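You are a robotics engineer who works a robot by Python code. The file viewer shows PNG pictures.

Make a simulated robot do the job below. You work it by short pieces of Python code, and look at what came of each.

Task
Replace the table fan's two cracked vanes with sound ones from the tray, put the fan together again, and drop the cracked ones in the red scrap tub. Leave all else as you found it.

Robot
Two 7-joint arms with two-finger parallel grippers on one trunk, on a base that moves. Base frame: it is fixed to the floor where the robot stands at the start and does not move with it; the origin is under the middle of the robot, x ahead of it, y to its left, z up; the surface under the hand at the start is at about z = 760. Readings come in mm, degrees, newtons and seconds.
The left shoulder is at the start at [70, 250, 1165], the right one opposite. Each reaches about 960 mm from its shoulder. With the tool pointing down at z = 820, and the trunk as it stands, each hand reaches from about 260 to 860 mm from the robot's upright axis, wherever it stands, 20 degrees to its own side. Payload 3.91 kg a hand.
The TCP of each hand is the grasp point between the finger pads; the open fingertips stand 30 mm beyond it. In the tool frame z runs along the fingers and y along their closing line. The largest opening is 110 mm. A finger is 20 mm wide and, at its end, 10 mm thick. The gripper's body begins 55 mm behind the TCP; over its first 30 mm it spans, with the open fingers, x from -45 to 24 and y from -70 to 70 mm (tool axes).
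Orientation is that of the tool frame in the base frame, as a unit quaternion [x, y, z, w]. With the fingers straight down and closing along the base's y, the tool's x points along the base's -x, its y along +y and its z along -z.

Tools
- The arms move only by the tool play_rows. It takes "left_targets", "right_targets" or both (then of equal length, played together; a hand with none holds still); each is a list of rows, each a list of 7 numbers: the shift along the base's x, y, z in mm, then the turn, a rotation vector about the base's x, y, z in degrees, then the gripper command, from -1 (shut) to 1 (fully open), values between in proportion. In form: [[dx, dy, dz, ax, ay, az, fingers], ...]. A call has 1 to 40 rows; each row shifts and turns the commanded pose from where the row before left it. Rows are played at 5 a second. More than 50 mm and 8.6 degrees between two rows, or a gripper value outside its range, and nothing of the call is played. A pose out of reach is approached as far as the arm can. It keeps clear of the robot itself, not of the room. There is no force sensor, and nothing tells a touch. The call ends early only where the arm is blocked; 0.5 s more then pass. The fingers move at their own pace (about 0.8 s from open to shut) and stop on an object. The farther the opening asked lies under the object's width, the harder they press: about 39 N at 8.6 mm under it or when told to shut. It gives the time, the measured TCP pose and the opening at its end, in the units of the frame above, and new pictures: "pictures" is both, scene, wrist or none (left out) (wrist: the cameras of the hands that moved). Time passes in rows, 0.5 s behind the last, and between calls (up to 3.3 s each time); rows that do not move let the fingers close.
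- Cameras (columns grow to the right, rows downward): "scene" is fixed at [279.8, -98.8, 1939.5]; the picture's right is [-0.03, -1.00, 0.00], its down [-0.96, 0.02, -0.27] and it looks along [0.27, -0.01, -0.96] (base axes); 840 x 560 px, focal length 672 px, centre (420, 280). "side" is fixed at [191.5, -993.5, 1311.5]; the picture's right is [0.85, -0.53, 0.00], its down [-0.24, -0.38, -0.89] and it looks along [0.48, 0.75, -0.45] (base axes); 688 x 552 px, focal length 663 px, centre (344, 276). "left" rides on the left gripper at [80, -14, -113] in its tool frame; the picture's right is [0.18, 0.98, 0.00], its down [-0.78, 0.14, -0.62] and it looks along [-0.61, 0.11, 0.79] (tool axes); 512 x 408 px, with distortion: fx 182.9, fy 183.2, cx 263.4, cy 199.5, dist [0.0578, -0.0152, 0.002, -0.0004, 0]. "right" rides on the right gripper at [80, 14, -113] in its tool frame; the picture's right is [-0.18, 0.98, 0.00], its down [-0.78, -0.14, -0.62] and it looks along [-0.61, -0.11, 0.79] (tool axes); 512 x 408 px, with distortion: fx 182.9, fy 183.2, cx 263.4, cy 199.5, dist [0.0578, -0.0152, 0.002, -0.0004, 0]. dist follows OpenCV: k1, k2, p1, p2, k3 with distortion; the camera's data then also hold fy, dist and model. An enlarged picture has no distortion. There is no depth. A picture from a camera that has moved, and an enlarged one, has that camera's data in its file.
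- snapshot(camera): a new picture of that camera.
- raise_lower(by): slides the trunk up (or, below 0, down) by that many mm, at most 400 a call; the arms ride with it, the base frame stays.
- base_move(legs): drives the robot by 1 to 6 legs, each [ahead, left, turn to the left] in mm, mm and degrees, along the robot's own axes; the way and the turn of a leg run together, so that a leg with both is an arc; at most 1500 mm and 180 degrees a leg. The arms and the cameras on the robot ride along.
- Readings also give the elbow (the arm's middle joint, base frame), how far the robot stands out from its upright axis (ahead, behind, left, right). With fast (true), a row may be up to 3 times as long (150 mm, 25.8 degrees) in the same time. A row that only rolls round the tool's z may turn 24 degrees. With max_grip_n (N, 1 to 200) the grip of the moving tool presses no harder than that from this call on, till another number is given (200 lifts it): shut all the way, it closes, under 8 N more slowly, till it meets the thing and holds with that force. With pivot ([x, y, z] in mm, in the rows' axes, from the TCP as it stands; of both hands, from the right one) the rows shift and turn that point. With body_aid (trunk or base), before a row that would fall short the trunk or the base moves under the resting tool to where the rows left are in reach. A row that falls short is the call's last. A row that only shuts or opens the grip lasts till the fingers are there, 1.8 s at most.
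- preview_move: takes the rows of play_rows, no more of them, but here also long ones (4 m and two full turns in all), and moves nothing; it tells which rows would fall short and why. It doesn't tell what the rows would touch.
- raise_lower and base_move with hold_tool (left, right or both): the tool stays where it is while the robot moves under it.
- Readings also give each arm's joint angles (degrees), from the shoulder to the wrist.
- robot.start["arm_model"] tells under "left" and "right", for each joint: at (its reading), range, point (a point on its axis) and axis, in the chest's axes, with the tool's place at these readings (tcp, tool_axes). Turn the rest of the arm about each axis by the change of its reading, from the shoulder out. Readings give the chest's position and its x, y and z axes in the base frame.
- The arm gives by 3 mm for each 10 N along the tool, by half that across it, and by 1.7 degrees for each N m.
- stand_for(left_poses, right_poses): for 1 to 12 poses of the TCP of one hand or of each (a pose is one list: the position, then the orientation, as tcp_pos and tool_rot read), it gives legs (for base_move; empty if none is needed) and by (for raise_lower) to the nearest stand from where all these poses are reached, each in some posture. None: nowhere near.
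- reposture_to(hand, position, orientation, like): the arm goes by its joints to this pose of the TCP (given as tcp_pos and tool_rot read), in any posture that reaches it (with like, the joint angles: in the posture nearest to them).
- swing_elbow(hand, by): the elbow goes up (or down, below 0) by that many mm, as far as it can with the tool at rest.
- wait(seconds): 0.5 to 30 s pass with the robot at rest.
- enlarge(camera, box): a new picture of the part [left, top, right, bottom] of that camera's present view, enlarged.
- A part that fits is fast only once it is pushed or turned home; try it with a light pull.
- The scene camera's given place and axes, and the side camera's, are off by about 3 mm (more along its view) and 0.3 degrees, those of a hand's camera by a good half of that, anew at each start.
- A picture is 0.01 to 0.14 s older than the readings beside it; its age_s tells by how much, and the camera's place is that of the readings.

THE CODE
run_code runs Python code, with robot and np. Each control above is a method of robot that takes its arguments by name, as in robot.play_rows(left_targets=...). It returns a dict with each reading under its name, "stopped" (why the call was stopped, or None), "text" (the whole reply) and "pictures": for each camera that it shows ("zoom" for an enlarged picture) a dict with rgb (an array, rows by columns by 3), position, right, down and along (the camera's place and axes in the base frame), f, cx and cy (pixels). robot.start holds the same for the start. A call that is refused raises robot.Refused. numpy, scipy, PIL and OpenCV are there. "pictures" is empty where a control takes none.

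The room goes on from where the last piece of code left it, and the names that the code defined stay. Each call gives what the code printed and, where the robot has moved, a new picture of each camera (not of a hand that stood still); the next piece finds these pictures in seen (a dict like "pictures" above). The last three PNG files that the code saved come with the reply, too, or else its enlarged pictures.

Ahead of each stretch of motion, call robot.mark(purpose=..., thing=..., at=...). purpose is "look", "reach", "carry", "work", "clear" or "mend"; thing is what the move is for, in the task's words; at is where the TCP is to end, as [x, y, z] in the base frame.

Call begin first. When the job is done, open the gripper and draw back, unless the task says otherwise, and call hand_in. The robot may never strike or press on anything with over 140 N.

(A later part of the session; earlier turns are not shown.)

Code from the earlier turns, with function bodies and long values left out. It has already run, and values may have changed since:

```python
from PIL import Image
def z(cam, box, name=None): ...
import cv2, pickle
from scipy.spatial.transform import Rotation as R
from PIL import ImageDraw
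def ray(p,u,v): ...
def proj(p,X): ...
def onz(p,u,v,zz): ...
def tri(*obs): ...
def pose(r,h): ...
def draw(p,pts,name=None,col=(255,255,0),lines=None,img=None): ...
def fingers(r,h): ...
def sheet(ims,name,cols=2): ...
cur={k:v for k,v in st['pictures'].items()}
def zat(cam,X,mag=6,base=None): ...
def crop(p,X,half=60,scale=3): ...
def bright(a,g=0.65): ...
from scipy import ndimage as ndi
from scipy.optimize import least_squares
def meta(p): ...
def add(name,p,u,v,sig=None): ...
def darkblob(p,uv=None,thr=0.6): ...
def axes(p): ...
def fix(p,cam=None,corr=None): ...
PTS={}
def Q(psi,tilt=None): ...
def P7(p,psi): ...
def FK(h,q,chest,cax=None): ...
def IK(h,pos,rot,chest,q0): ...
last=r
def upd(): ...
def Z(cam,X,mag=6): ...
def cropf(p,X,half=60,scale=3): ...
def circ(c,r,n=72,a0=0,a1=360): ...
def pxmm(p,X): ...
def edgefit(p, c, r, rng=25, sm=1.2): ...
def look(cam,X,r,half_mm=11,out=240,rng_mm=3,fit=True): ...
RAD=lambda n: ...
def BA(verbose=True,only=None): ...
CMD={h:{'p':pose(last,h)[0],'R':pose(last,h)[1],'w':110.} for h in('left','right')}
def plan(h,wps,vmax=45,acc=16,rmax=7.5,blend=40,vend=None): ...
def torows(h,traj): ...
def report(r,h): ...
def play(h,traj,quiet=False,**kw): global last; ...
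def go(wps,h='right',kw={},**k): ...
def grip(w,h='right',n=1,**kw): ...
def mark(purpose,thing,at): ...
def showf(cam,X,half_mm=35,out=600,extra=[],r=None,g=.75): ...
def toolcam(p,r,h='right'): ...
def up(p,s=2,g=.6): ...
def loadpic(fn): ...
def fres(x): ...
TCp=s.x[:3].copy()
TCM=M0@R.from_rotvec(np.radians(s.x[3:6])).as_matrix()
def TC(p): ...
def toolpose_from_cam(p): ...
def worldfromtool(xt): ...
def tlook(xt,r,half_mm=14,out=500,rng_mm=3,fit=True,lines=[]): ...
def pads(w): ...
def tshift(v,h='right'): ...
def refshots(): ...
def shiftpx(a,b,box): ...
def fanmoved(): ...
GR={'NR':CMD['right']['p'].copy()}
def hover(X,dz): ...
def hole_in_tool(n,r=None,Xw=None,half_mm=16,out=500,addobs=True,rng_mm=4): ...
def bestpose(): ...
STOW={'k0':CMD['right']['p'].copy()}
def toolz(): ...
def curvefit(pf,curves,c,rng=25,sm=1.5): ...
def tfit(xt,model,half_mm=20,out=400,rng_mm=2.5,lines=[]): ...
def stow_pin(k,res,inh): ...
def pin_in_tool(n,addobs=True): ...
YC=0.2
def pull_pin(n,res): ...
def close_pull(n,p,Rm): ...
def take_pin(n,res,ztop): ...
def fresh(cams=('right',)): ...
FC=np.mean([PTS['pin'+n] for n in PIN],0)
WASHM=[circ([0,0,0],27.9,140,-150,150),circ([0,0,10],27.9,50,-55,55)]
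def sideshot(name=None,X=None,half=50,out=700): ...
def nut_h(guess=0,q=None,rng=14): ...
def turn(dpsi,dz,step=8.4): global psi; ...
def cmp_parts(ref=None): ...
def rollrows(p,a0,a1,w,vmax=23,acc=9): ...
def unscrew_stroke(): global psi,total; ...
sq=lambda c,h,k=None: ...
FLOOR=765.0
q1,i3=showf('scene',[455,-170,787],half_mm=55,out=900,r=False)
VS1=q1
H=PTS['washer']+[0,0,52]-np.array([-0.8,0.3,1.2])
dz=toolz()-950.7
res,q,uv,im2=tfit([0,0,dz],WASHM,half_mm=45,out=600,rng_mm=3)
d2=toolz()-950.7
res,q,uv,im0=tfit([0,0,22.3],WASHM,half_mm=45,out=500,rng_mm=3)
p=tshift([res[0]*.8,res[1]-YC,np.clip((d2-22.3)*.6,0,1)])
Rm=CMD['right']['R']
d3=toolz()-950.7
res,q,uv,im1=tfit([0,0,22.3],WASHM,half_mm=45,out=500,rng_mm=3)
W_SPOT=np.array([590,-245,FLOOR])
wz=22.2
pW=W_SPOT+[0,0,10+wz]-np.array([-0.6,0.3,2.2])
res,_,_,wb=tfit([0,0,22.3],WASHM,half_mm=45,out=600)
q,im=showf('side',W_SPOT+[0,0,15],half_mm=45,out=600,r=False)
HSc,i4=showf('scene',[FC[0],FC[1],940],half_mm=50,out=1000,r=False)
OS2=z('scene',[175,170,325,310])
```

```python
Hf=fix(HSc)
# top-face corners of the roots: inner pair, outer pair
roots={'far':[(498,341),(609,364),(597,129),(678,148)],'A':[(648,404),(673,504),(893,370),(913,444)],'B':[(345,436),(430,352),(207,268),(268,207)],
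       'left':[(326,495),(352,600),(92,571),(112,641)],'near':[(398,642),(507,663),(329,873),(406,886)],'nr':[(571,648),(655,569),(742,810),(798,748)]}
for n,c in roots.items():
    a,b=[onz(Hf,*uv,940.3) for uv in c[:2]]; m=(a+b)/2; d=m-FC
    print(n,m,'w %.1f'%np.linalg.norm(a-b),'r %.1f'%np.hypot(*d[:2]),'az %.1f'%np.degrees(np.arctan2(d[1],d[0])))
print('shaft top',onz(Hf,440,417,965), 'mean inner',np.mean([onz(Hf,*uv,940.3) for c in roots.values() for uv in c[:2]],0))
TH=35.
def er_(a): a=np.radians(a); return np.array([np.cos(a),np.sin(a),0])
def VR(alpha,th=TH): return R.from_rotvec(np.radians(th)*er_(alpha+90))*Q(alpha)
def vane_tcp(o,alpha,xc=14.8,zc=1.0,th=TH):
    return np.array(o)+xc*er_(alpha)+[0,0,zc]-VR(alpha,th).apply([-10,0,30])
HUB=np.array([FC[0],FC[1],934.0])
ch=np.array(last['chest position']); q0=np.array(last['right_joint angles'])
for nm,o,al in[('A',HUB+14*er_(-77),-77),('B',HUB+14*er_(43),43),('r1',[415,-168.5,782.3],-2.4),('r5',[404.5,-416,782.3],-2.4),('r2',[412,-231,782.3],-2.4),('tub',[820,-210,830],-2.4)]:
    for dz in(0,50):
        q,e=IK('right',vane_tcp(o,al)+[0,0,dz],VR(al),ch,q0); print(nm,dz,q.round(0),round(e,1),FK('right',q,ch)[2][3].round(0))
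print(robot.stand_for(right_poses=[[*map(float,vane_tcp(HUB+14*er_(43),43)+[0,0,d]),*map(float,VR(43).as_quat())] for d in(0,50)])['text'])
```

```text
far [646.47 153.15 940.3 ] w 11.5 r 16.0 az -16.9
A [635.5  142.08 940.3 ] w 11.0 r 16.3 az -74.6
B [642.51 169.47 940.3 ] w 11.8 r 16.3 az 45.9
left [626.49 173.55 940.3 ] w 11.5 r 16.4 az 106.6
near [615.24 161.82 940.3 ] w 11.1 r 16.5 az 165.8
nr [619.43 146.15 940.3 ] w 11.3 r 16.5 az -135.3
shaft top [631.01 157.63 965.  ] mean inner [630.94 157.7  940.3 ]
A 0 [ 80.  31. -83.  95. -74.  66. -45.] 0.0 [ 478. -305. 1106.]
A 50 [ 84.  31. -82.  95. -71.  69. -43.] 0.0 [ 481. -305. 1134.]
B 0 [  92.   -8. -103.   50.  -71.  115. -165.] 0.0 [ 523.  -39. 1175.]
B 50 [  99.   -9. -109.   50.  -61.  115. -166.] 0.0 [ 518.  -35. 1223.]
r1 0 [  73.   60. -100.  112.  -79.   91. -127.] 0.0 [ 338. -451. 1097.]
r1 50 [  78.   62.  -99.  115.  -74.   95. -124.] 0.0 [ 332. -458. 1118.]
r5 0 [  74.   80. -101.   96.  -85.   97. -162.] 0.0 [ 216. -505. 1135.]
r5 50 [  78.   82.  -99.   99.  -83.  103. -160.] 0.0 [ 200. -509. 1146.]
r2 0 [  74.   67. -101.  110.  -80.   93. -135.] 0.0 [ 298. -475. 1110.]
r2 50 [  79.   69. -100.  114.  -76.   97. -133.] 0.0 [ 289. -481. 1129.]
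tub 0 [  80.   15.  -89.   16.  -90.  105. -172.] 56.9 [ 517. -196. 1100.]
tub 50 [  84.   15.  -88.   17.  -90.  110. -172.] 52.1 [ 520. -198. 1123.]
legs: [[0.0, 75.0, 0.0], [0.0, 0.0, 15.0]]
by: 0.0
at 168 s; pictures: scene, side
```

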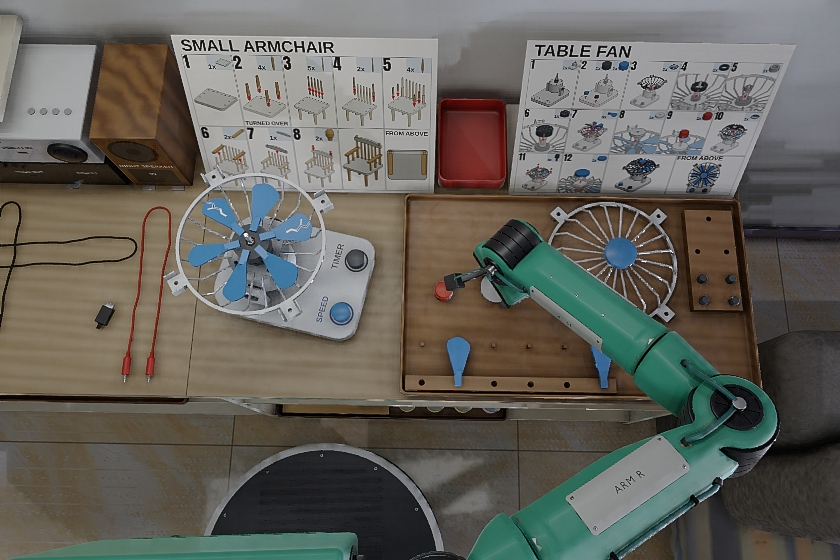

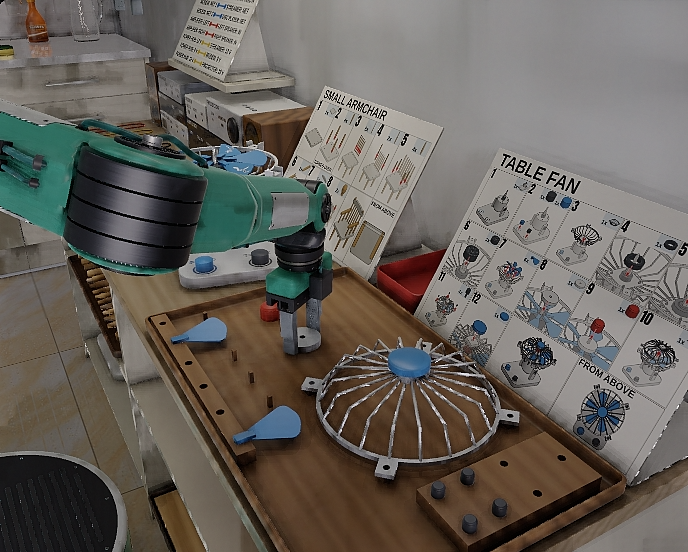

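```python
from scipy.spatial import ConvexHull
def blue(p):
    a=cv2.GaussianBlur(p['rgb'].astype(np.float32),(0,0),1.0); return (a[...,2]-a[...,0])/(a.sum(2)+20)
def sdf(p,thr=None):
    b=blue(p)
    if thr is None: thr=0.06
    m=(b>thr).astype(np.uint8); m=cv2.morphologyEx(m,cv2.MORPH_OPEN,np.ones((3,3),np.uint8))
    return np.where(m>0,-(ndi.distance_transform_edt(m)-.5),ndi.distance_transform_edt(1-m)-.5)
def vane_parts(S):
    beta,th,w0,xa,ya,ra,xb,rb,zm,L,W,x0=S
    a=np.linspace(0,2*np.pi,48,endpoint=False)
    o=np.vstack([[[x0,w0],[x0,-w0]],np.c_[xa+ra*np.cos(a),ya+ra*np.sin(a)],np.c_[xa+ra*np.cos(a),-ya+ra*np.sin(a)],np.c_[xb+rb*np.cos(a),rb*np.sin(a)]])
    o=o[ConvexHull(o).vertices]
    bl=np.vstack([np.c_[o,np.full(len(o),s_*th/2)] for s_ in(-1,1)]); bl=R.from_euler('x',beta,degrees=True).apply(bl)+[0,0,zm]
    c=.5; rt=np.array([[x+dx*(1 if x==0 else -1),sy*(W/2-dy),zz+dz*(1 if zz==0 else -1)] for x in(0,L) for sy in(-1,1) for zz in(0,6) for dx,dy,dz in((0,c,c),(c,0,c),(c,c,0))])
    return bl,rt
def place(P,o,al,pitch=0,roll=0): return (R.from_euler('z',al,degrees=True)*R.from_euler('y',pitch,degrees=True)*R.from_euler('x',roll,degrees=True)).apply(P)+o
def polysd(Pp,pts):
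    h=ConvexHull(Pp); return (pts@h.equations[:,:2].T+h.equations[:,2]).max(1)
def contour(p,X,thr=.06):
    m=(blue(p)>thr).astype(np.uint8); m=cv2.morphologyEx(m,cv2.MORPH_OPEN,np.ones((3,3),np.uint8)); lab,n=ndi.label(m); u,v=proj(fix(p),X)
    c=max(cv2.findContours((lab==lab[int(v),int(u)]).astype(np.uint8),cv2.RETR_EXTERNAL,cv2.CHAIN_APPROX_NONE)[0],key=len)[:,0]+.5
    return c[::6]
VS2,_=showf('side',[460,-168,787],half_mm=60,out=900,r=False)
VW=[(fix(q),contour(q,[470,-170,786])) for q in(VS1,VS2)]
def fr(x):
    S=x[:12]; o=x[12:15]; al,pi_=x[15:17]; out=[]
    for pf,c in VW:
        d=np.min([polysd(proj(pf,place(P,o,al,pi_)),c) for P in vane_parts(S)],0); out.append((d+.5)/pxmm(pf,o))
    return np.r_[np.concatenate(out)/.15,(o[2]-782.3)/.2,(x[8]-3)/.3,(x[9]-26)/.1,pi_/1]
x0=[25,3.2,7.3,68,10,12,72,13,3,26,12,20,414,-169,782.3,-2.4,0]
s=least_squares(fr,x0,loss='soft_l1'); print(s.x,np.sqrt(np.mean(s.fun**2))*.15); VSH=s.x[:12].copy(); R1=(s.x[12:15].copy(),s.x[15])
def hull_lines(pf,parts):
    out=[]
    for P in parts:
        h=ConvexHull(proj(pf,P)).vertices; out.append(P[np.r_[h,h[0]]])
    return out
sheet([draw(pf,None,lines=hull_lines(pf,[place(P,s.x[12:15],*s.x[15:17]) for P in vane_parts(VSH)])) for pf,c in VW],'a.png')
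def VRi(alpha,th=TH): return R.from_rotvec(-np.radians(th)*er_(alpha+90))*Q(alpha+180)
def vane_tcp_i(o,alpha,xc=10,zc=1.0,th=TH): return np.array(o)+xc*er_(alpha)+[0,0,zc]-VRi(alpha,th).apply([-10,0,30])
q0b=q0.copy(); q0b[6]=30
for nm,o,al in[('B',HUB+14*er_(45),45),('r1',[415,-168.5,782.3],-2.4),('r5',[404.5,-416,782.3],-2.4),('r4',[407,-355,782.3],-2.4),('r3',[409,-293,782.3],-2.4),('tub',[820,-210,830],-2.4)]:
    for dz in(0,50):
        q,e=IK('right',vane_tcp_i(o,al)+[0,0,dz],VRi(al),ch,q0b); print(nm,dz,q.round(0),round(e,1),FK('right',q,ch)[2][3].round(0))
```

```text
[  23.36    2.03    7.14   67.04   10.27   12.36   63.61   20.4     3.05   26.     11.96   19.    414.03 -168.5   782.34   -2.65    0.16] 0.13202301780109021
B 0 [  83.   26.  -88.  108. -119.   63.   43.] 0.0 [ 495. -273. 1119.]
B 50 [  88.   26.  -86.  109. -114.   66.   42.] 0.0 [ 498. -273. 1151.]
r1 0 [ -25.   44.   -7.  144. -164.   77.   41.] 11.1 [  28. -393.  894.]
r1 50 [  28.   79.  -62.  144. -154.   67.   76.] 40.8 [ 183. -504. 1083.]
r5 0 [  83.  112. -122.  125. -137.   28.   40.] 0.0 [  -5. -492. 1168.]
r5 50 [  80.  116. -111.  129. -126.   32.   32.] 0.0 [ -27. -483. 1185.]
r4 0 [  86.  108. -127.  132. -152.   35.   57.] 0.0 [  18. -500. 1159.]
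r4 50 [  83.  113. -115.  136. -140.   39.   47.] 0.0 [  -8. -492. 1172.]
r3 0 [  88.  101. -132.  138. -164.   44.   73.] 0.0 [  68. -511. 1152.]
r3 50 [  80.  105. -116.  143. -152.   47.   65.] 0.0 [  41. -506. 1169.]
tub 0 [  76.   48.  -91.   82. -124.   52.   49.] 0.0 [ 406. -398. 1097.]
tub 50 [  81.   49.  -90.   85. -121.   56.   48.] 0.0 [ 404. -404. 1119.]
at 168 s; pictures: a.png
```

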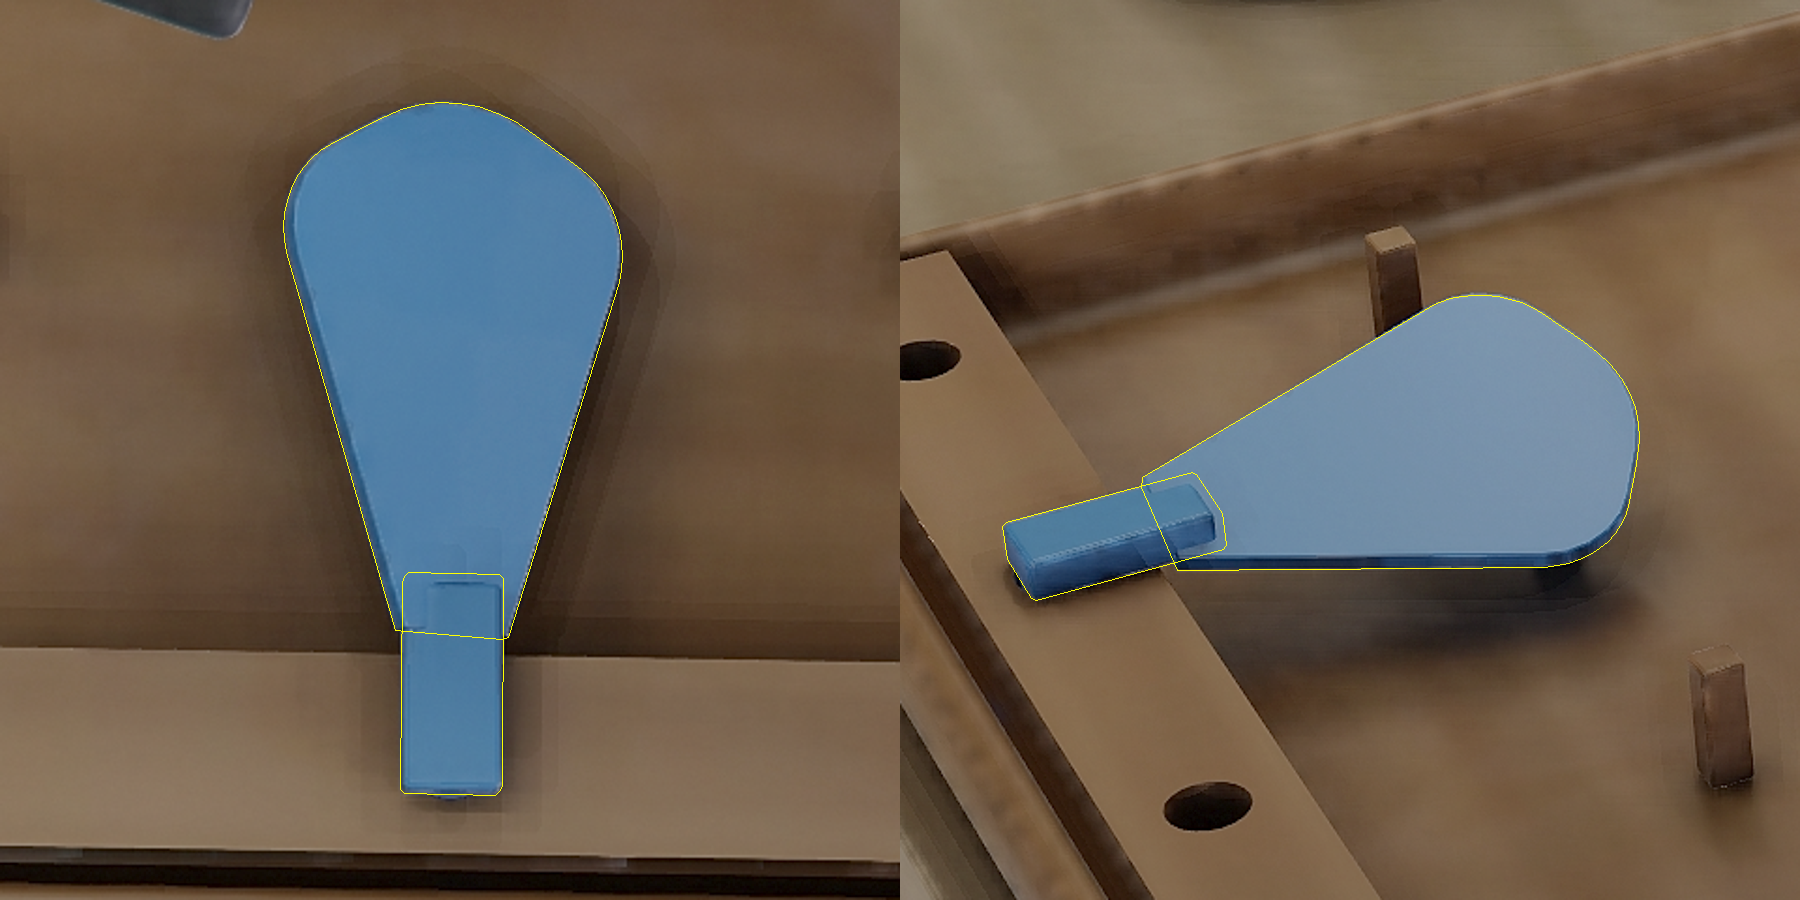

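```python
VSH[9]=25.0
STOW['washer']=(CMD['right']['p'].copy(),CMD['right']['R'])
p=CMD['right']['p'].copy()
mark('clear','clamp disc on the tray',p+[0,0,50]); grip(70,n=2,quiet=True)
AZ={'A':-75.0,'B':45.0}
oA=HUB+15*er_(AZ['A']); TA=vane_tcp(oA,AZ['A'],13.6,1.0)
H=TA+[0,0,28]-np.array([-0.6,0.2,1.2])
mark('reach','right-hand cracked vane',TA)
go([(p+[0,0,70],None,70),([620,-40,1035],VR(-72,22),30),(H+[0,0,35],VR(AZ['A']),18),(H,)],blend=60)
def wview(Xw,half_mm=45,out=800):
    tp,tR=toolpose_from_cam(cur['right']); xt=tR.inv().apply(np.array(Xw)-tp)
    _,q,_,im=tlook(xt,1,half_mm=half_mm,out=out,fit=False); return q,im
q,im=wview(oA+20*er_(AZ['A'])+[0,0,3],55,1000)
qb=dict(fix(q)); qb['rgb']=bright(q['rgb'])
draw(qb,None,'a.png',lines=hull_lines(qb,[place(P,oA,AZ['A']) for P in vane_parts(VSH)])+[circ(HUB,30),circ(HUB+[0,0,31],3)])
```

```text
right t 172.6 cmd [641.52 121.25 992.11] err [-1.02  0.65  2.79] rot [-0.11  0.3  -0.59] w 18.0 j7 -44.6 stop None
at 173 s; pictures: scene, right, side, a.png
```

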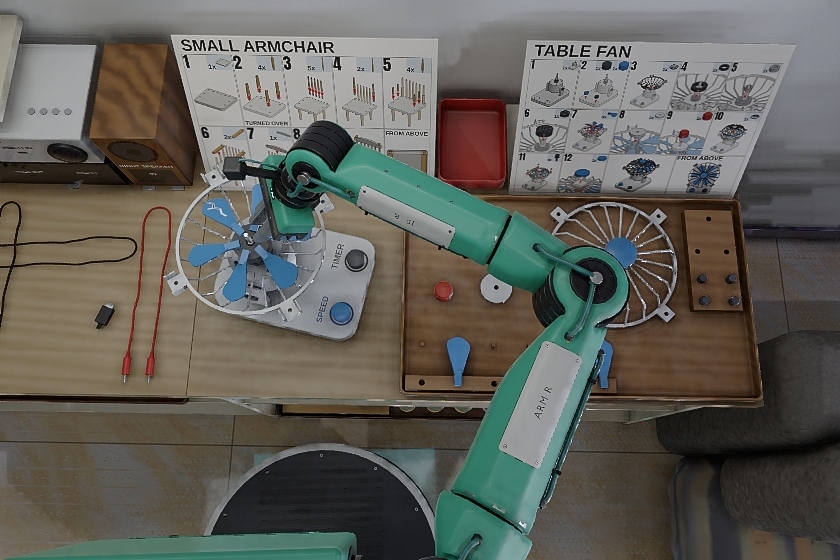

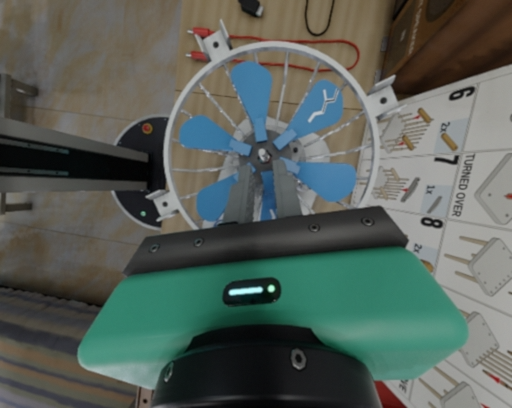

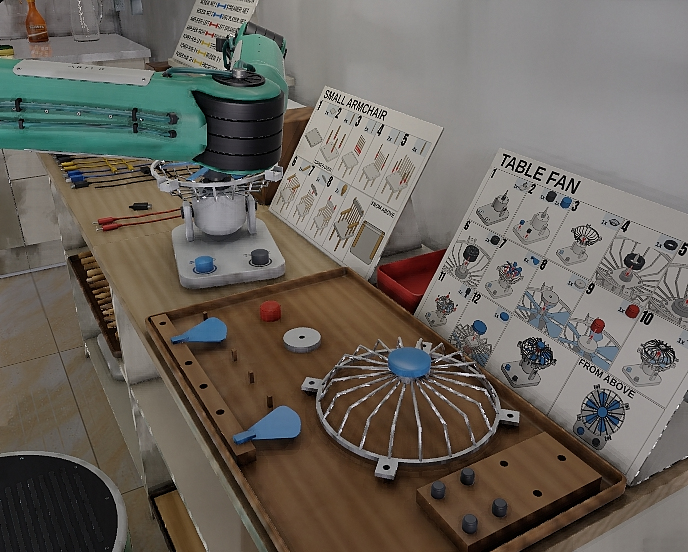

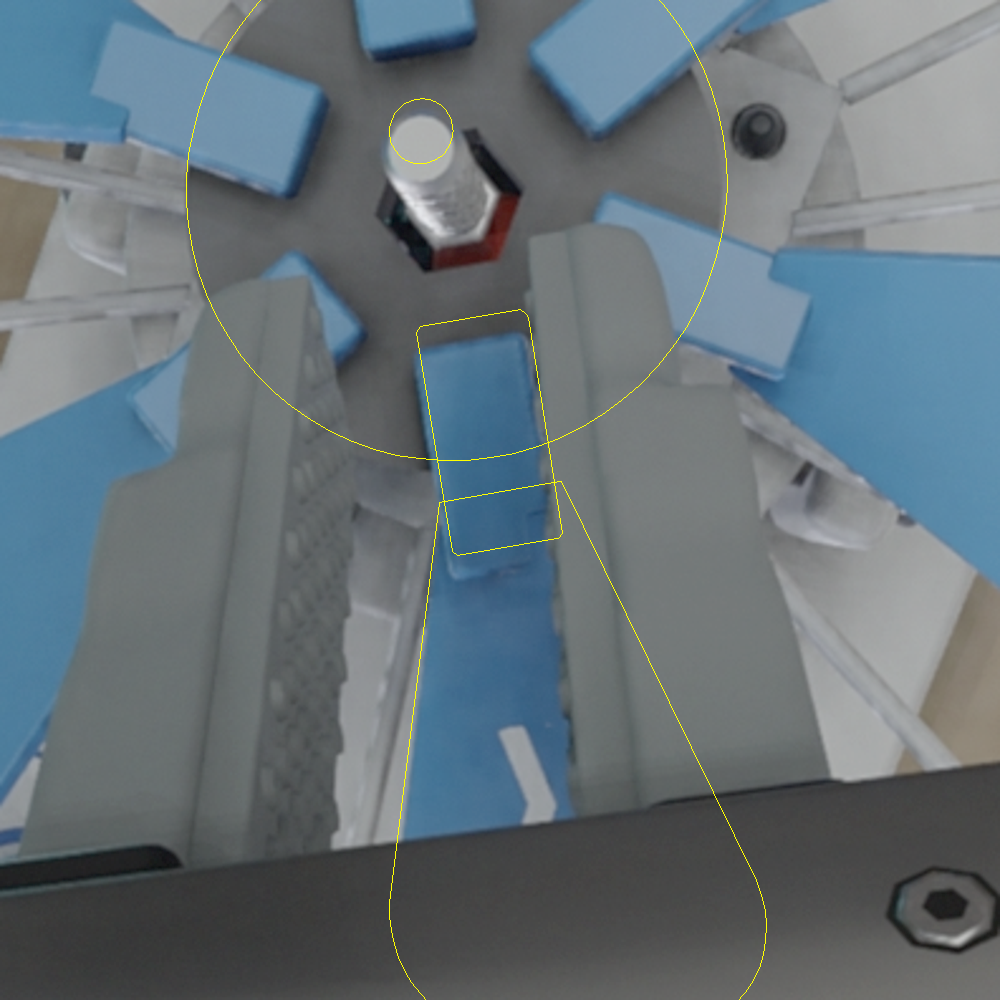

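```python
def toolR():
    return R.concatenate([toolpose_from_cam(cur['right'])[1],pose(last,'right')[1]]).mean()
def ccam(q,zz=None):
    """wrist picture with the hand at its commanded x,y and measured height and rotation"""
    Rm=toolR(); p=CMD['right']['p'].copy(); p[2]=toolz() if zz is None else zz
    o=dict(q); o['position']=p+Rm.apply(TCp); o['right'],o['down'],o['along']=(Rm.as_matrix()@TCM).T; return o
def seg(a,b,n=30): return np.linspace(a,b,n)
def wfit(X,curves,half_mm=25,out=700,rng_mm=3.5,lines=[]):
    """X: rough place in command coordinates; curves: offsets in world axes. Gives the fitted place at X's height"""
    X=np.array(X,float); p=CMD['right']['p'].copy(); p[2]=toolz()
    _,q,_,_=tlook(toolR().inv().apply(X-p),1,half_mm=half_mm,out=out,fit=False); qc=ccam(q)
    uv,P=curvefit(qc,[X+c for c in curves],X,rng=min(60,int(rng_mm*pxmm(qc,X))),sm=2)
    Xf=onz(qc,*uv,X[2]); qb=dict(qc); qb['rgb']=bright(q['rgb'])
    im=draw(qb,None,lines=[Xf+l for l in lines]); d=ImageDraw.Draw(im)
    for u,v in P[::3]: d.ellipse([u-1,v-1,u+1,v+1],fill=(255,0,0))
    return Xf,qc,im
def rootcurves(al,side=(-1,),pitch=0):
    cs=[seg([0,-5,5.3],[0,5,5.3],40)]+[seg([1,s_*6,5.3],[18,s_*6,5.3],40) for s_ in side]
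    return [place(c,np.zeros(3),al,pitch) for c in cs]
hc,qc,im0=wfit(HUB+[1,-1,31],[circ([0,0,0],2.95,60)],half_mm=12,out=500); print('shaft',hc)
oc,qc,im1=wfit(np.r_[hc[:2],934.4]+15.6*er_(-75),rootcurves(-75,pitch=2.3),half_mm=25,out=800,rng_mm=2); print('root',oc, 'radial',(oc-hc)@er_(-75),'tang',(oc-hc)@er_(15))
print(np.degrees((toolR()*CMD['right']['R'].inv()).as_rotvec()),toolz()-CMD['right']['p'][2])
sheet([im1,im0],'a.png')
```

```text
shaft [632.99 157.   965.  ]
root [636.59 141.94 934.4 ] radial 15.47195158371665 tang -0.4173507884213947
[-0.18  0.28 -0.69] 4.034815118453594
at 173 s; pictures: a.png
```

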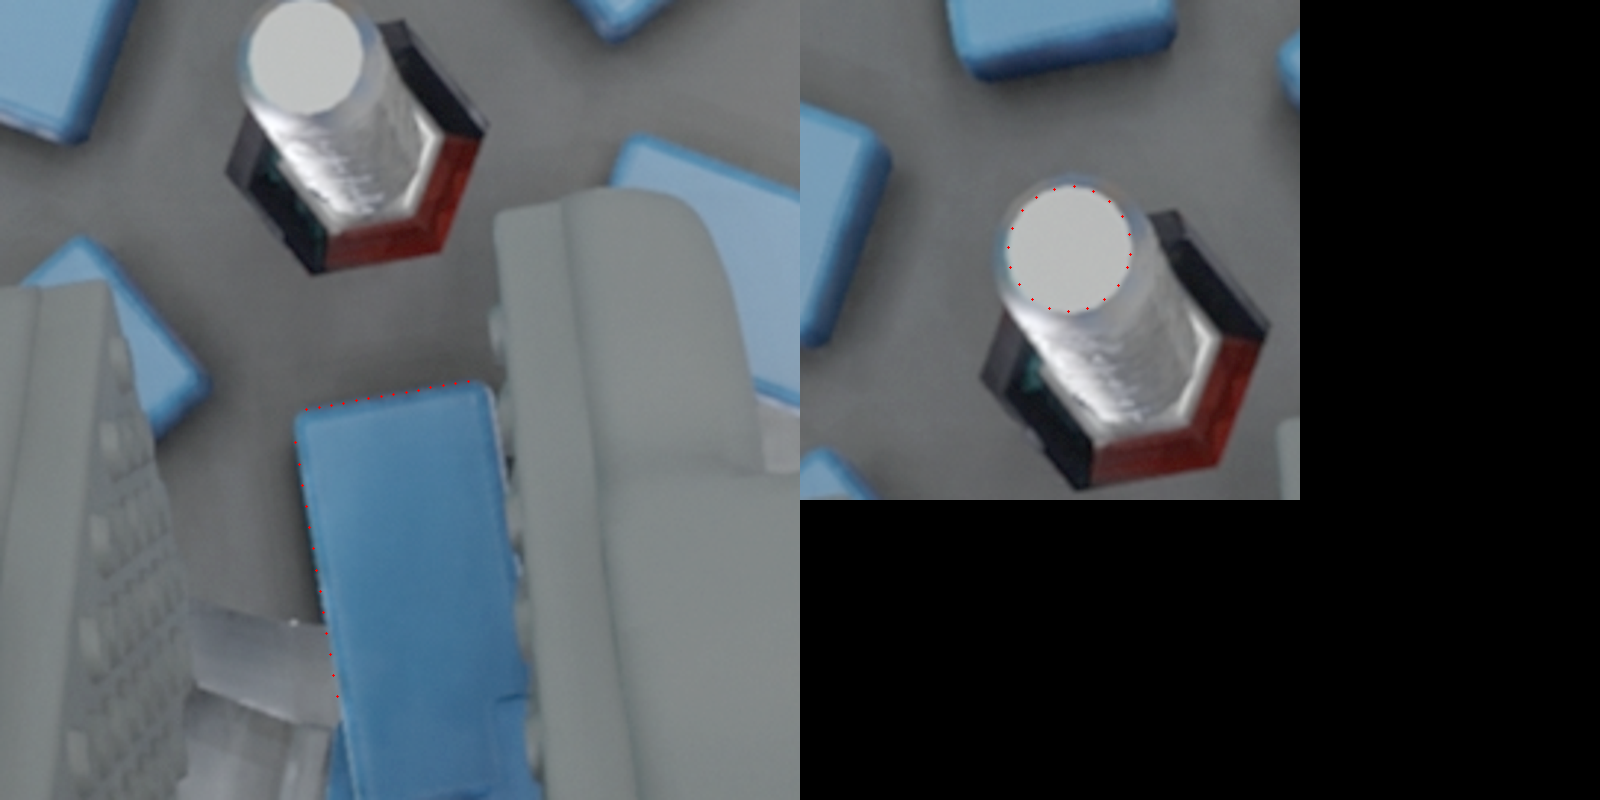

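```python
FANP={n:np.r_[FC[:2]+130*er_(a)[:2],932.85] for n,a in{'NR':-150.07,'FR':-60.07,'FL':29.93,'NL':119.93}.items()}
FANP['shaft']=np.r_[FC[:2],965.0]
def cam_at(q,p,Rm):
    o=dict(q); o['position']=p+Rm.apply(TCp); o['right'],o['down'],o['along']=(Rm.as_matrix()@TCM).T; return o
def pnp(feats,show=True,rng_mm=3.5):
    """feats: list of (X, curves). Tool pose from the wrist picture, with the readings as a weak prior."""
    p0=(toolpose_from_cam(cur['right'])[0]+np.array(last['right_tcp_pos']))/2; R0=toolR(); ob=[]; ims=[]
    for X,cs in feats:
        xt=R0.inv().apply(X-p0); u,v=proj(TC(cur['right']),xt)
        if not(12<u<500 and 12<v<396): continue
        _,q,_,_=tlook(xt,1,half_mm=11,out=260,fit=False); qc=cam_at(q,p0,R0)
        uv,P=curvefit(qc,[X+c for c in cs],X,rng=min(60,int(rng_mm*pxmm(qc,X))),sm=1.5); ob.append((X,meta(q),uv))
        im=Image.fromarray(bright(q['rgb'])); d=ImageDraw.Draw(im)
        for u,v in P[::3]: d.ellipse([u-.7,v-.7,u+.7,v+.7],fill=(255,0,0))
        ims.append(im)
    def f(x):
        p=p0+x[:3]; Rm=R.from_rotvec(np.radians(x[3:]))*R0
        return np.r_[np.concatenate([(proj(cam_at(q,p,Rm),X)-uv)/pxmm(cam_at(q,p,Rm),X)/.15 for X,q,uv in ob]),x[:3]/1.5,x[3:]/.2]
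    s=least_squares(f,np.zeros(6),loss='soft_l1',f_scale=2); p=p0+s.x[:3]; Rm=R.from_rotvec(np.radians(s.x[3:]))*R0
    print('pnp n',len(ob),'res mm',(s.fun[:-6]*.15).round(2),'tool-cmd',p-CMD['right']['p'],'rot',np.degrees((Rm*CMD['right']['R'].inv()).as_rotvec()),'vs readings',s.x)
    return p,Rm,ims
HOLEM=[circ([0,0,0],3.5,60)]; SHAFTM=[circ([0,0,0],2.95,60)]
def fanpnp(names): return pnp([(FANP[n],SHAFTM if n=='shaft' else HOLEM) for n in names])
tp,tR,ims=fanpnp(['NR','NL','FL','shaft']); sheet(ims,'a.png',4)
```

```text
pnp n 4 res mm [ 0.    0.02  0.02  0.01  0.   -0.   -0.03 -0.04] tool-cmd [-1.82  0.89  3.71] rot [-0.25  0.23 -0.64] vs readings [-0.53  1.05 -0.33 -0.07 -0.05  0.05]
at 173 s; pictures: a.png
```

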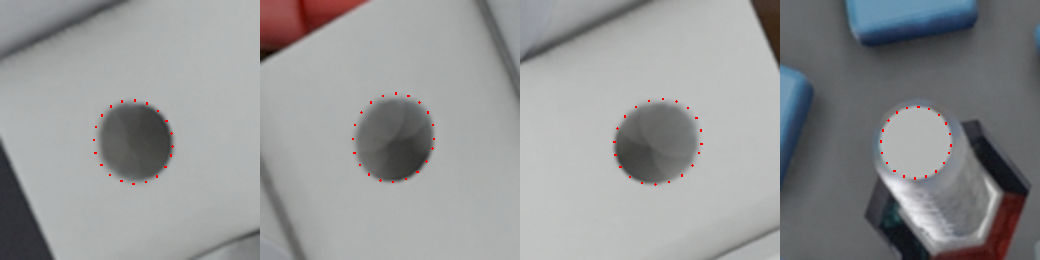

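```python
HOLEM=[circ([0,0,0],3.3,60)]
def cmd_for(pt,Rt,tp,tR):
    """command that brings the true pose (tp,tR) to (pt,Rt)"""
    dR=Rt*tR.inv()
    return CMD['right']['p']+(pt-Rt.apply([0,YC,0])-tp), dR*CMD['right']['R']
oA=HUB+15.4*er_(-75)-0.4*er_(15)
pc,Rc=cmd_for(vane_tcp(oA,-75,13.6,1.5),VR(-75),tp,tR)
go([(pc+[0,0,14],Rc),(pc,)],acc=5,vmax=12,blend=5)
tp,tR,ims=fanpnp(['NR','NL','FL','shaft'])
def vfit(o,al,tp,tR,side=(-1,),pitch=0,half_mm=25,out=700,rng_mm=2):
    _,q,_,_=tlook(tR.inv().apply(o+8*er_(al)+[0,0,5]-tp),1,half_mm=half_mm,out=out,fit=False); qc=cam_at(q,tp,tR)
    uv,P=curvefit(qc,[o+c for c in rootcurves(al,side,pitch)],o,rng=min(60,int(rng_mm*pxmm(qc,o))),sm=2)
    im=Image.fromarray(bright(q['rgb'])); d=ImageDraw.Draw(im)
    for u,v in P[::3]: d.ellipse([u-1,v-1,u+1,v+1],fill=(255,0,0))
    return onz(qc,*uv,o[2]),im
o,im=vfit(oA+[0,0,.4],-75,tp,tR,pitch=2.3)
def corner_in_vane(o,al,tp,tR): d=tp+tR.apply([-10,YC,30])-o; return np.array([d@er_(al),d@er_(al+90),d[2]])
print('root',o-oA,'corner',corner_in_vane(o-[0,0,.4],-75,tp,tR)); im.save('a.png')
```

```text
right t 173.9 cmd [642.27 120.02 962.1 ] err [-0.57  0.98  3.6 ] rot [-0.37  0.59 -0.87] w 18.0 j7 -46.7 stop None
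pnp n 4 res mm [-0.04 -0.01  0.02  0.03 -0.   -0.03  0.02  0.01] tool-cmd [-1.68  0.55  3.35] rot [-0.53  0.55 -0.78] vs readings [-0.6  -0.6   0.61 -0.14 -0.    0.04]
root [0.08 0.03 0.4 ] corner [14.08 -0.21  1.11]
at 174 s; pictures: scene, right, side, a.png
```

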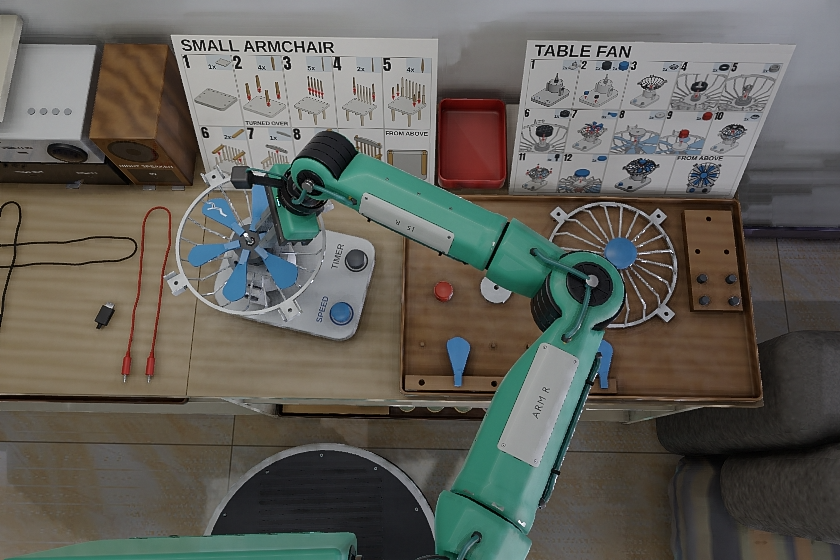

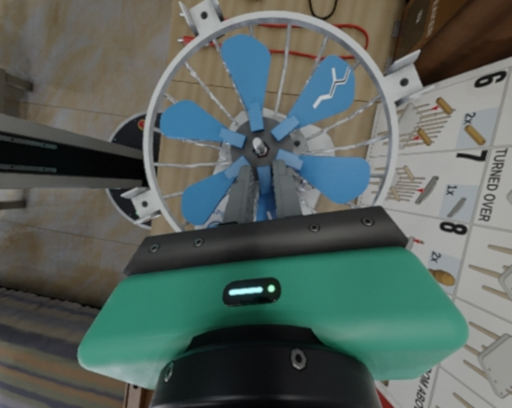

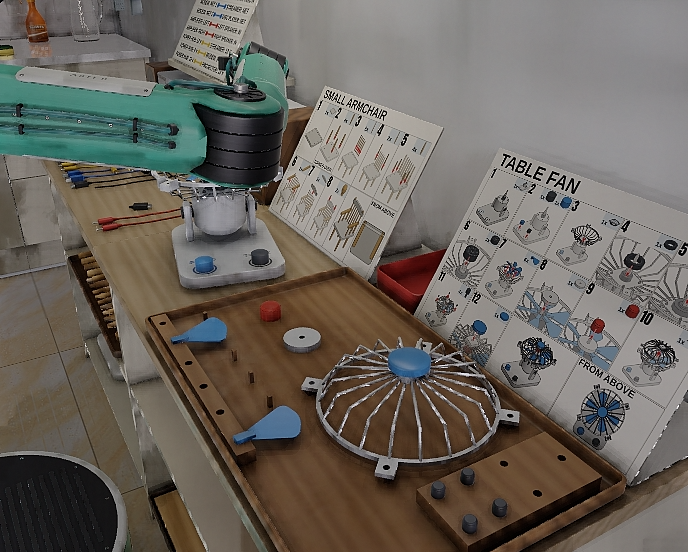

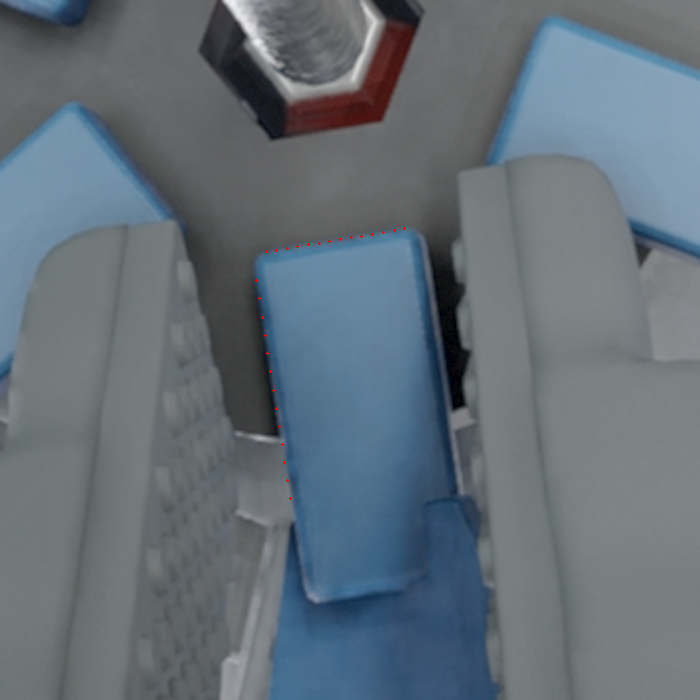

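```python
p=CMD['right']['p']-0.3*er_(-75)+0.2*er_(15); Rm=CMD['right']['R']
mark('work','lift the right-hand cracked vane out of the hub',p+[0,0,30])
play('right',[(p,Rm,0)]*4,max_grip_n=25)
tp,tR,ims=fanpnp(['NR','NL','FL','shaft'])
o,im0=vfit(oA+[0,0,.4],-75,tp,tR,pitch=2.3); print('root',o-oA,'corner',corner_in_vane(o-[0,0,.4],-75,tp,tR))
INA=(tR.inv().apply(o-tp),tR.inv()*R.from_euler('z',-75,degrees=True)); GR['A']=(p.copy(),Rm)
assert 9<last['right_grip_width']<13
play('right',[(p+[0,0,d],Rm,0) for d in(1,3,6,10,15,21,27,32)]); fanmoved()
tp,tR,ims=fanpnp(['NR','NL','FL','shaft'])
o2,im1=vfit(tp+tR.apply(INA[0]),-75,tp,tR,pitch=2.3); print('in hand change',tR.inv().apply(o2-tp)-INA[0])
sheet([im0,im1],'a.png')
ql,il=showf('left',o2+20*er_(-75)-[0,0,10],half_mm=60,out=700,r=False); qs,is_=showf('side',o2+20*er_(-75)-[0,0,10],half_mm=60,out=700,r=False); sheet([il,is_],'b.png')
```

```text
right t 175.3 cmd [642.39 120.36 962.1 ] err [-0.39  0.34  4.  ] rot [-0.12  0.13 -0.94] w 10.9 j7 -46.9 stop None
pnp n 4 res mm [-0.04 -0.    0.03  0.02 -0.02 -0.05  0.02  0.03] tool-cmd [-1.45 -0.06  3.66] rot [-0.25  0.18 -0.77] vs readings [-0.91 -0.34 -0.13 -0.12  0.01  0.1 ]
root [0.17 0.3  0.4 ] corner [14.57  0.13  1.45]
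right t 177.4 cmd [642.39 120.36 994.1 ] err [-0.39  0.24  1.1 ] rot [-0.03  0.19 -0.83] w 10.9 j7 -45.7 stop None
fan base shift mm: [(array([-0.08,  0.  ]), 0.98), (array([-0.09,  0.02]), 0.99), (array([-0.15,  0.05]), 0.97)]
pnp n 4 res mm [-0.05 -0.02  0.01  0.04  0.01 -0.03  0.02  0.02] tool-cmd [-1.86 -0.27  2.81] rot [-0.22  0.22 -0.74] vs readings [-1.2  -0.44  0.87 -0.14  0.01 -0.02]
in hand change [ 0.02 -0.02  0.01]
at 177 s; pictures: scene, right, side, a.png, b.png
```

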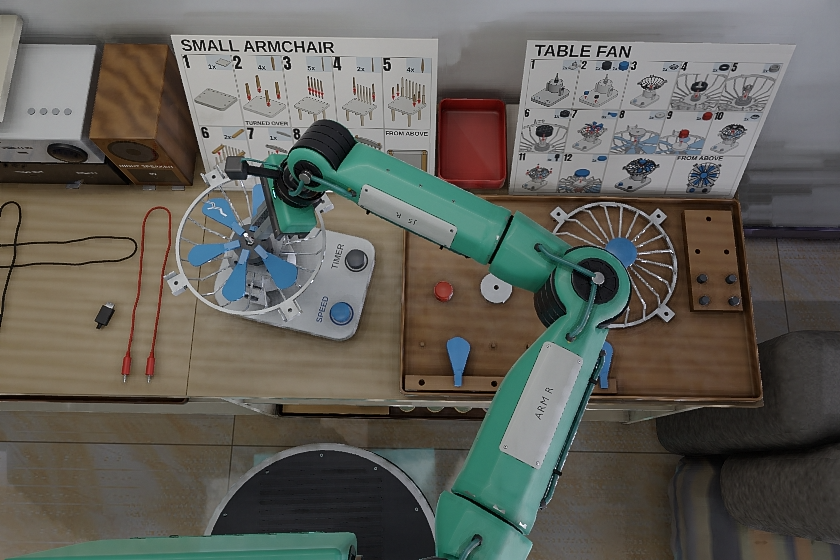

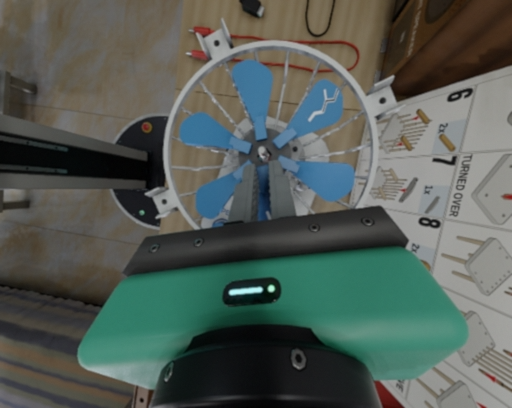

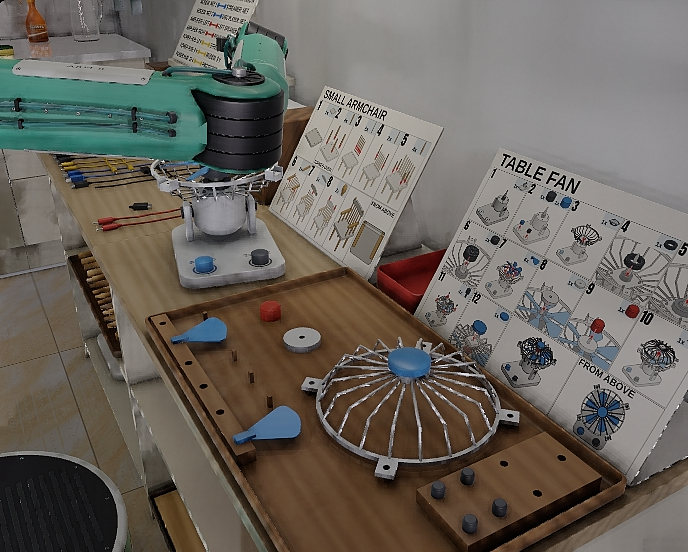

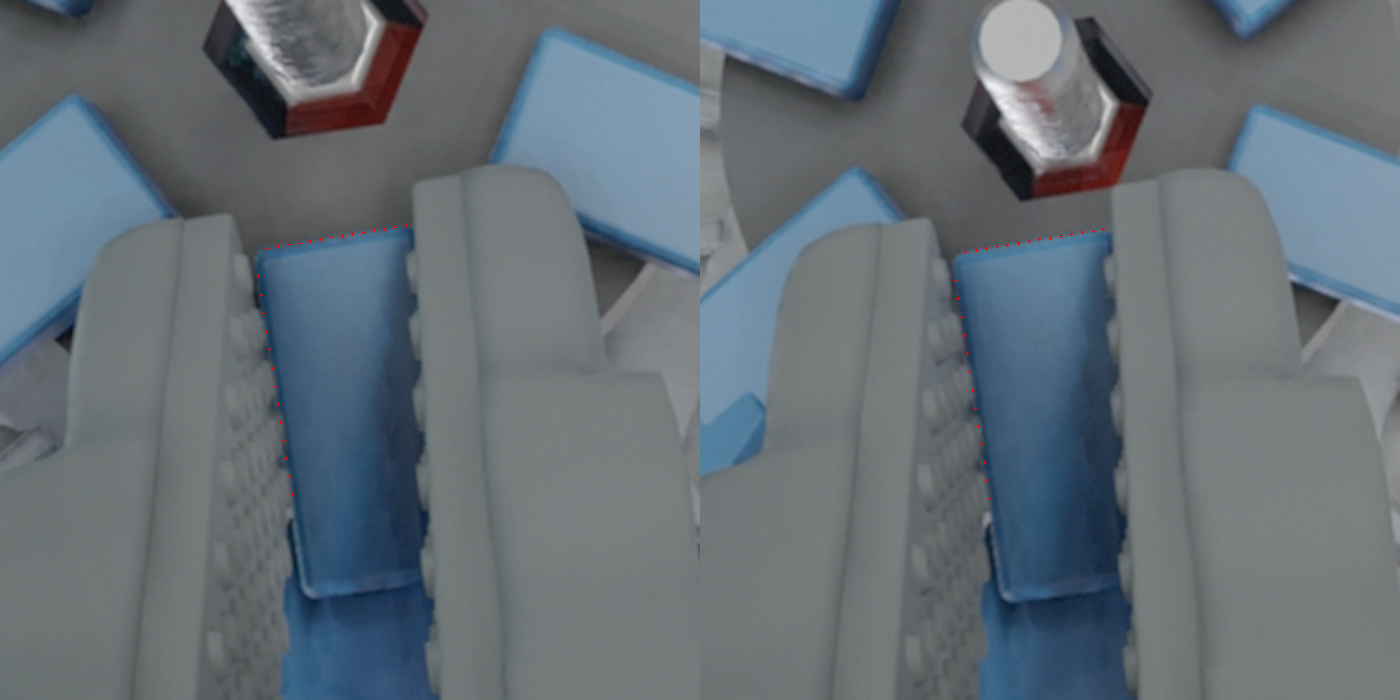

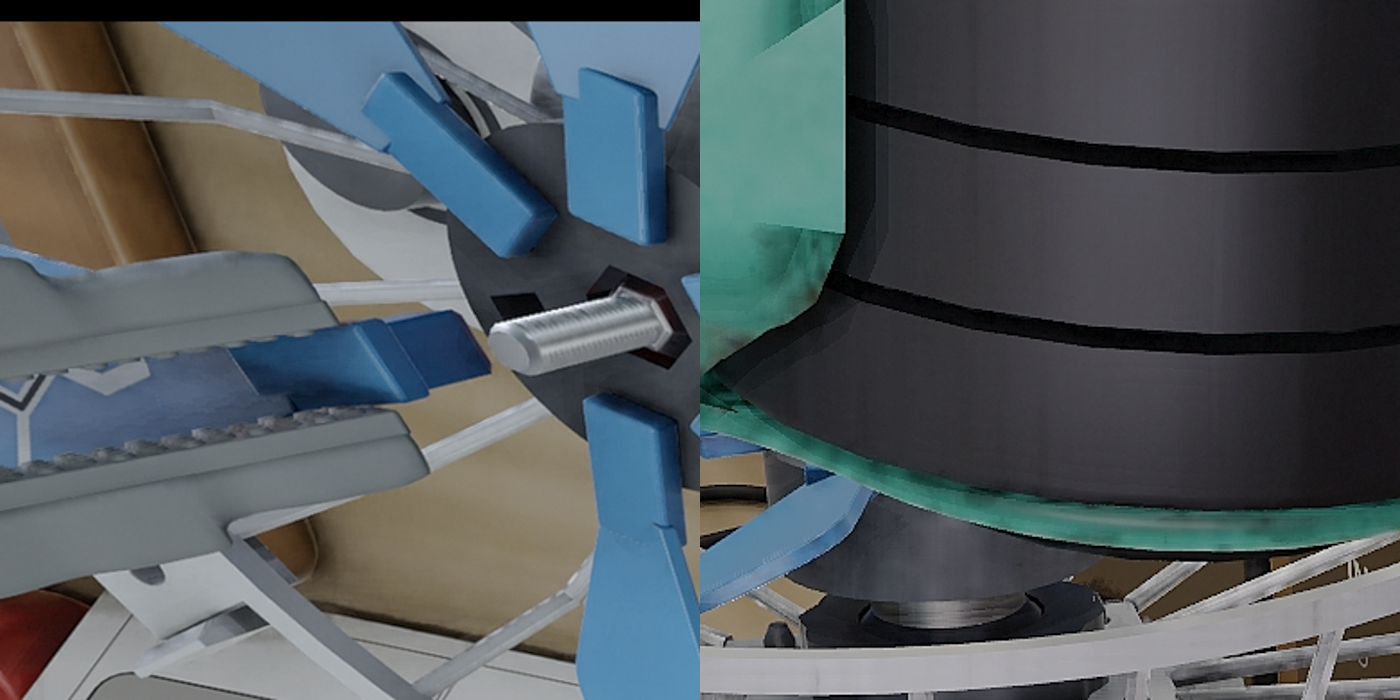

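```python
def VRot(al,pitch=0): return R.from_euler('z',al,degrees=True)*R.from_euler('y',pitch,degrees=True)
INA=(INA[0],INA[1]*R.from_euler('y',2.3,degrees=True))
def tool_for(inh,o,al,pitch=0):
    Rt=VRot(al,pitch)*inh[1].inv(); return np.array(o)-Rt.apply(inh[0]),Rt
RAZ=np.degrees(np.arctan2(*(PTS['r0']-PTS['r4'])[1::-1]))-90
r1=(PTS['r0']+PTS['r2'])/2; print(RAZ,r1,(r1-R1[0])@er_(RAZ),(r1-R1[0])@er_(RAZ+90))
PEGX=5.8
oP=PTS['r2']-PEGX*er_(RAZ)
pt,Rt=tool_for(INA,oP+[0,0,24],RAZ)
mark('carry','cracked vane to a free hole of the rail',pt-[0,0,24])
p=CMD['right']['p'].copy(); H=pt-np.array([-0.8,0,2.5]); Rc=R.from_euler('z',.6,degrees=True)*Rt
go([(p+[0,0,35],),([540,-60,1020],VR(-40)),(H+[0,0,60],Rc),(H,)],blend=50,acc=12,vmax=42)
RAILM=[circ([0,0,0],5.42,70)]
def railpnp(names): return pnp([(PTS[n],RAILM) for n in names])
tp,tR,ims=railpnp(['r0','r3','r4']); sheet(ims,'a.png',3)
o2,im1=vfit(tp+tR.apply(INA[0]),RAZ,tp,tR); print('in hand change',tR.inv().apply(o2-tp)-INA[0], 'root',o2-oP)
qs,is_=showf('side',oP+[10,0,15],half_mm=30,out=700,r=False,extra=[circ(PTS['r2'],5.42)]+[place(np.array([[PEGX+a*3.6,b*3.6,c] for c in(0,-13)]),o2,RAZ) for a in(-1,1) for b in(-1,1)]); sheet([im1,is_],'b.png')
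```

```text
-2.4546791670163657 [ 418.97 -168.65  782.16] 4.938264456646352 0.05596319153202984
right t 181.7 cmd [ 433.58 -231.47  835.94] err [-0.28  0.67  2.66] rot [-0.17 -0.02 -0.85] w 10.9 j7 -131.9 stop None
pnp n 3 res mm [-0.    0.   -0.01 -0.02  0.    0.01] tool-cmd [-1.46  0.16  2.97] rot [-0.17 -0.02 -0.78] vs readings [-0.53 -0.91 -0.11 -0.03  0.01 -0.01]
in hand change [ 1.96 -1.58  1.26] root [-3.05 -1.33 24.46]
at 182 s; pictures: scene, right, side, a.png, b.png
```

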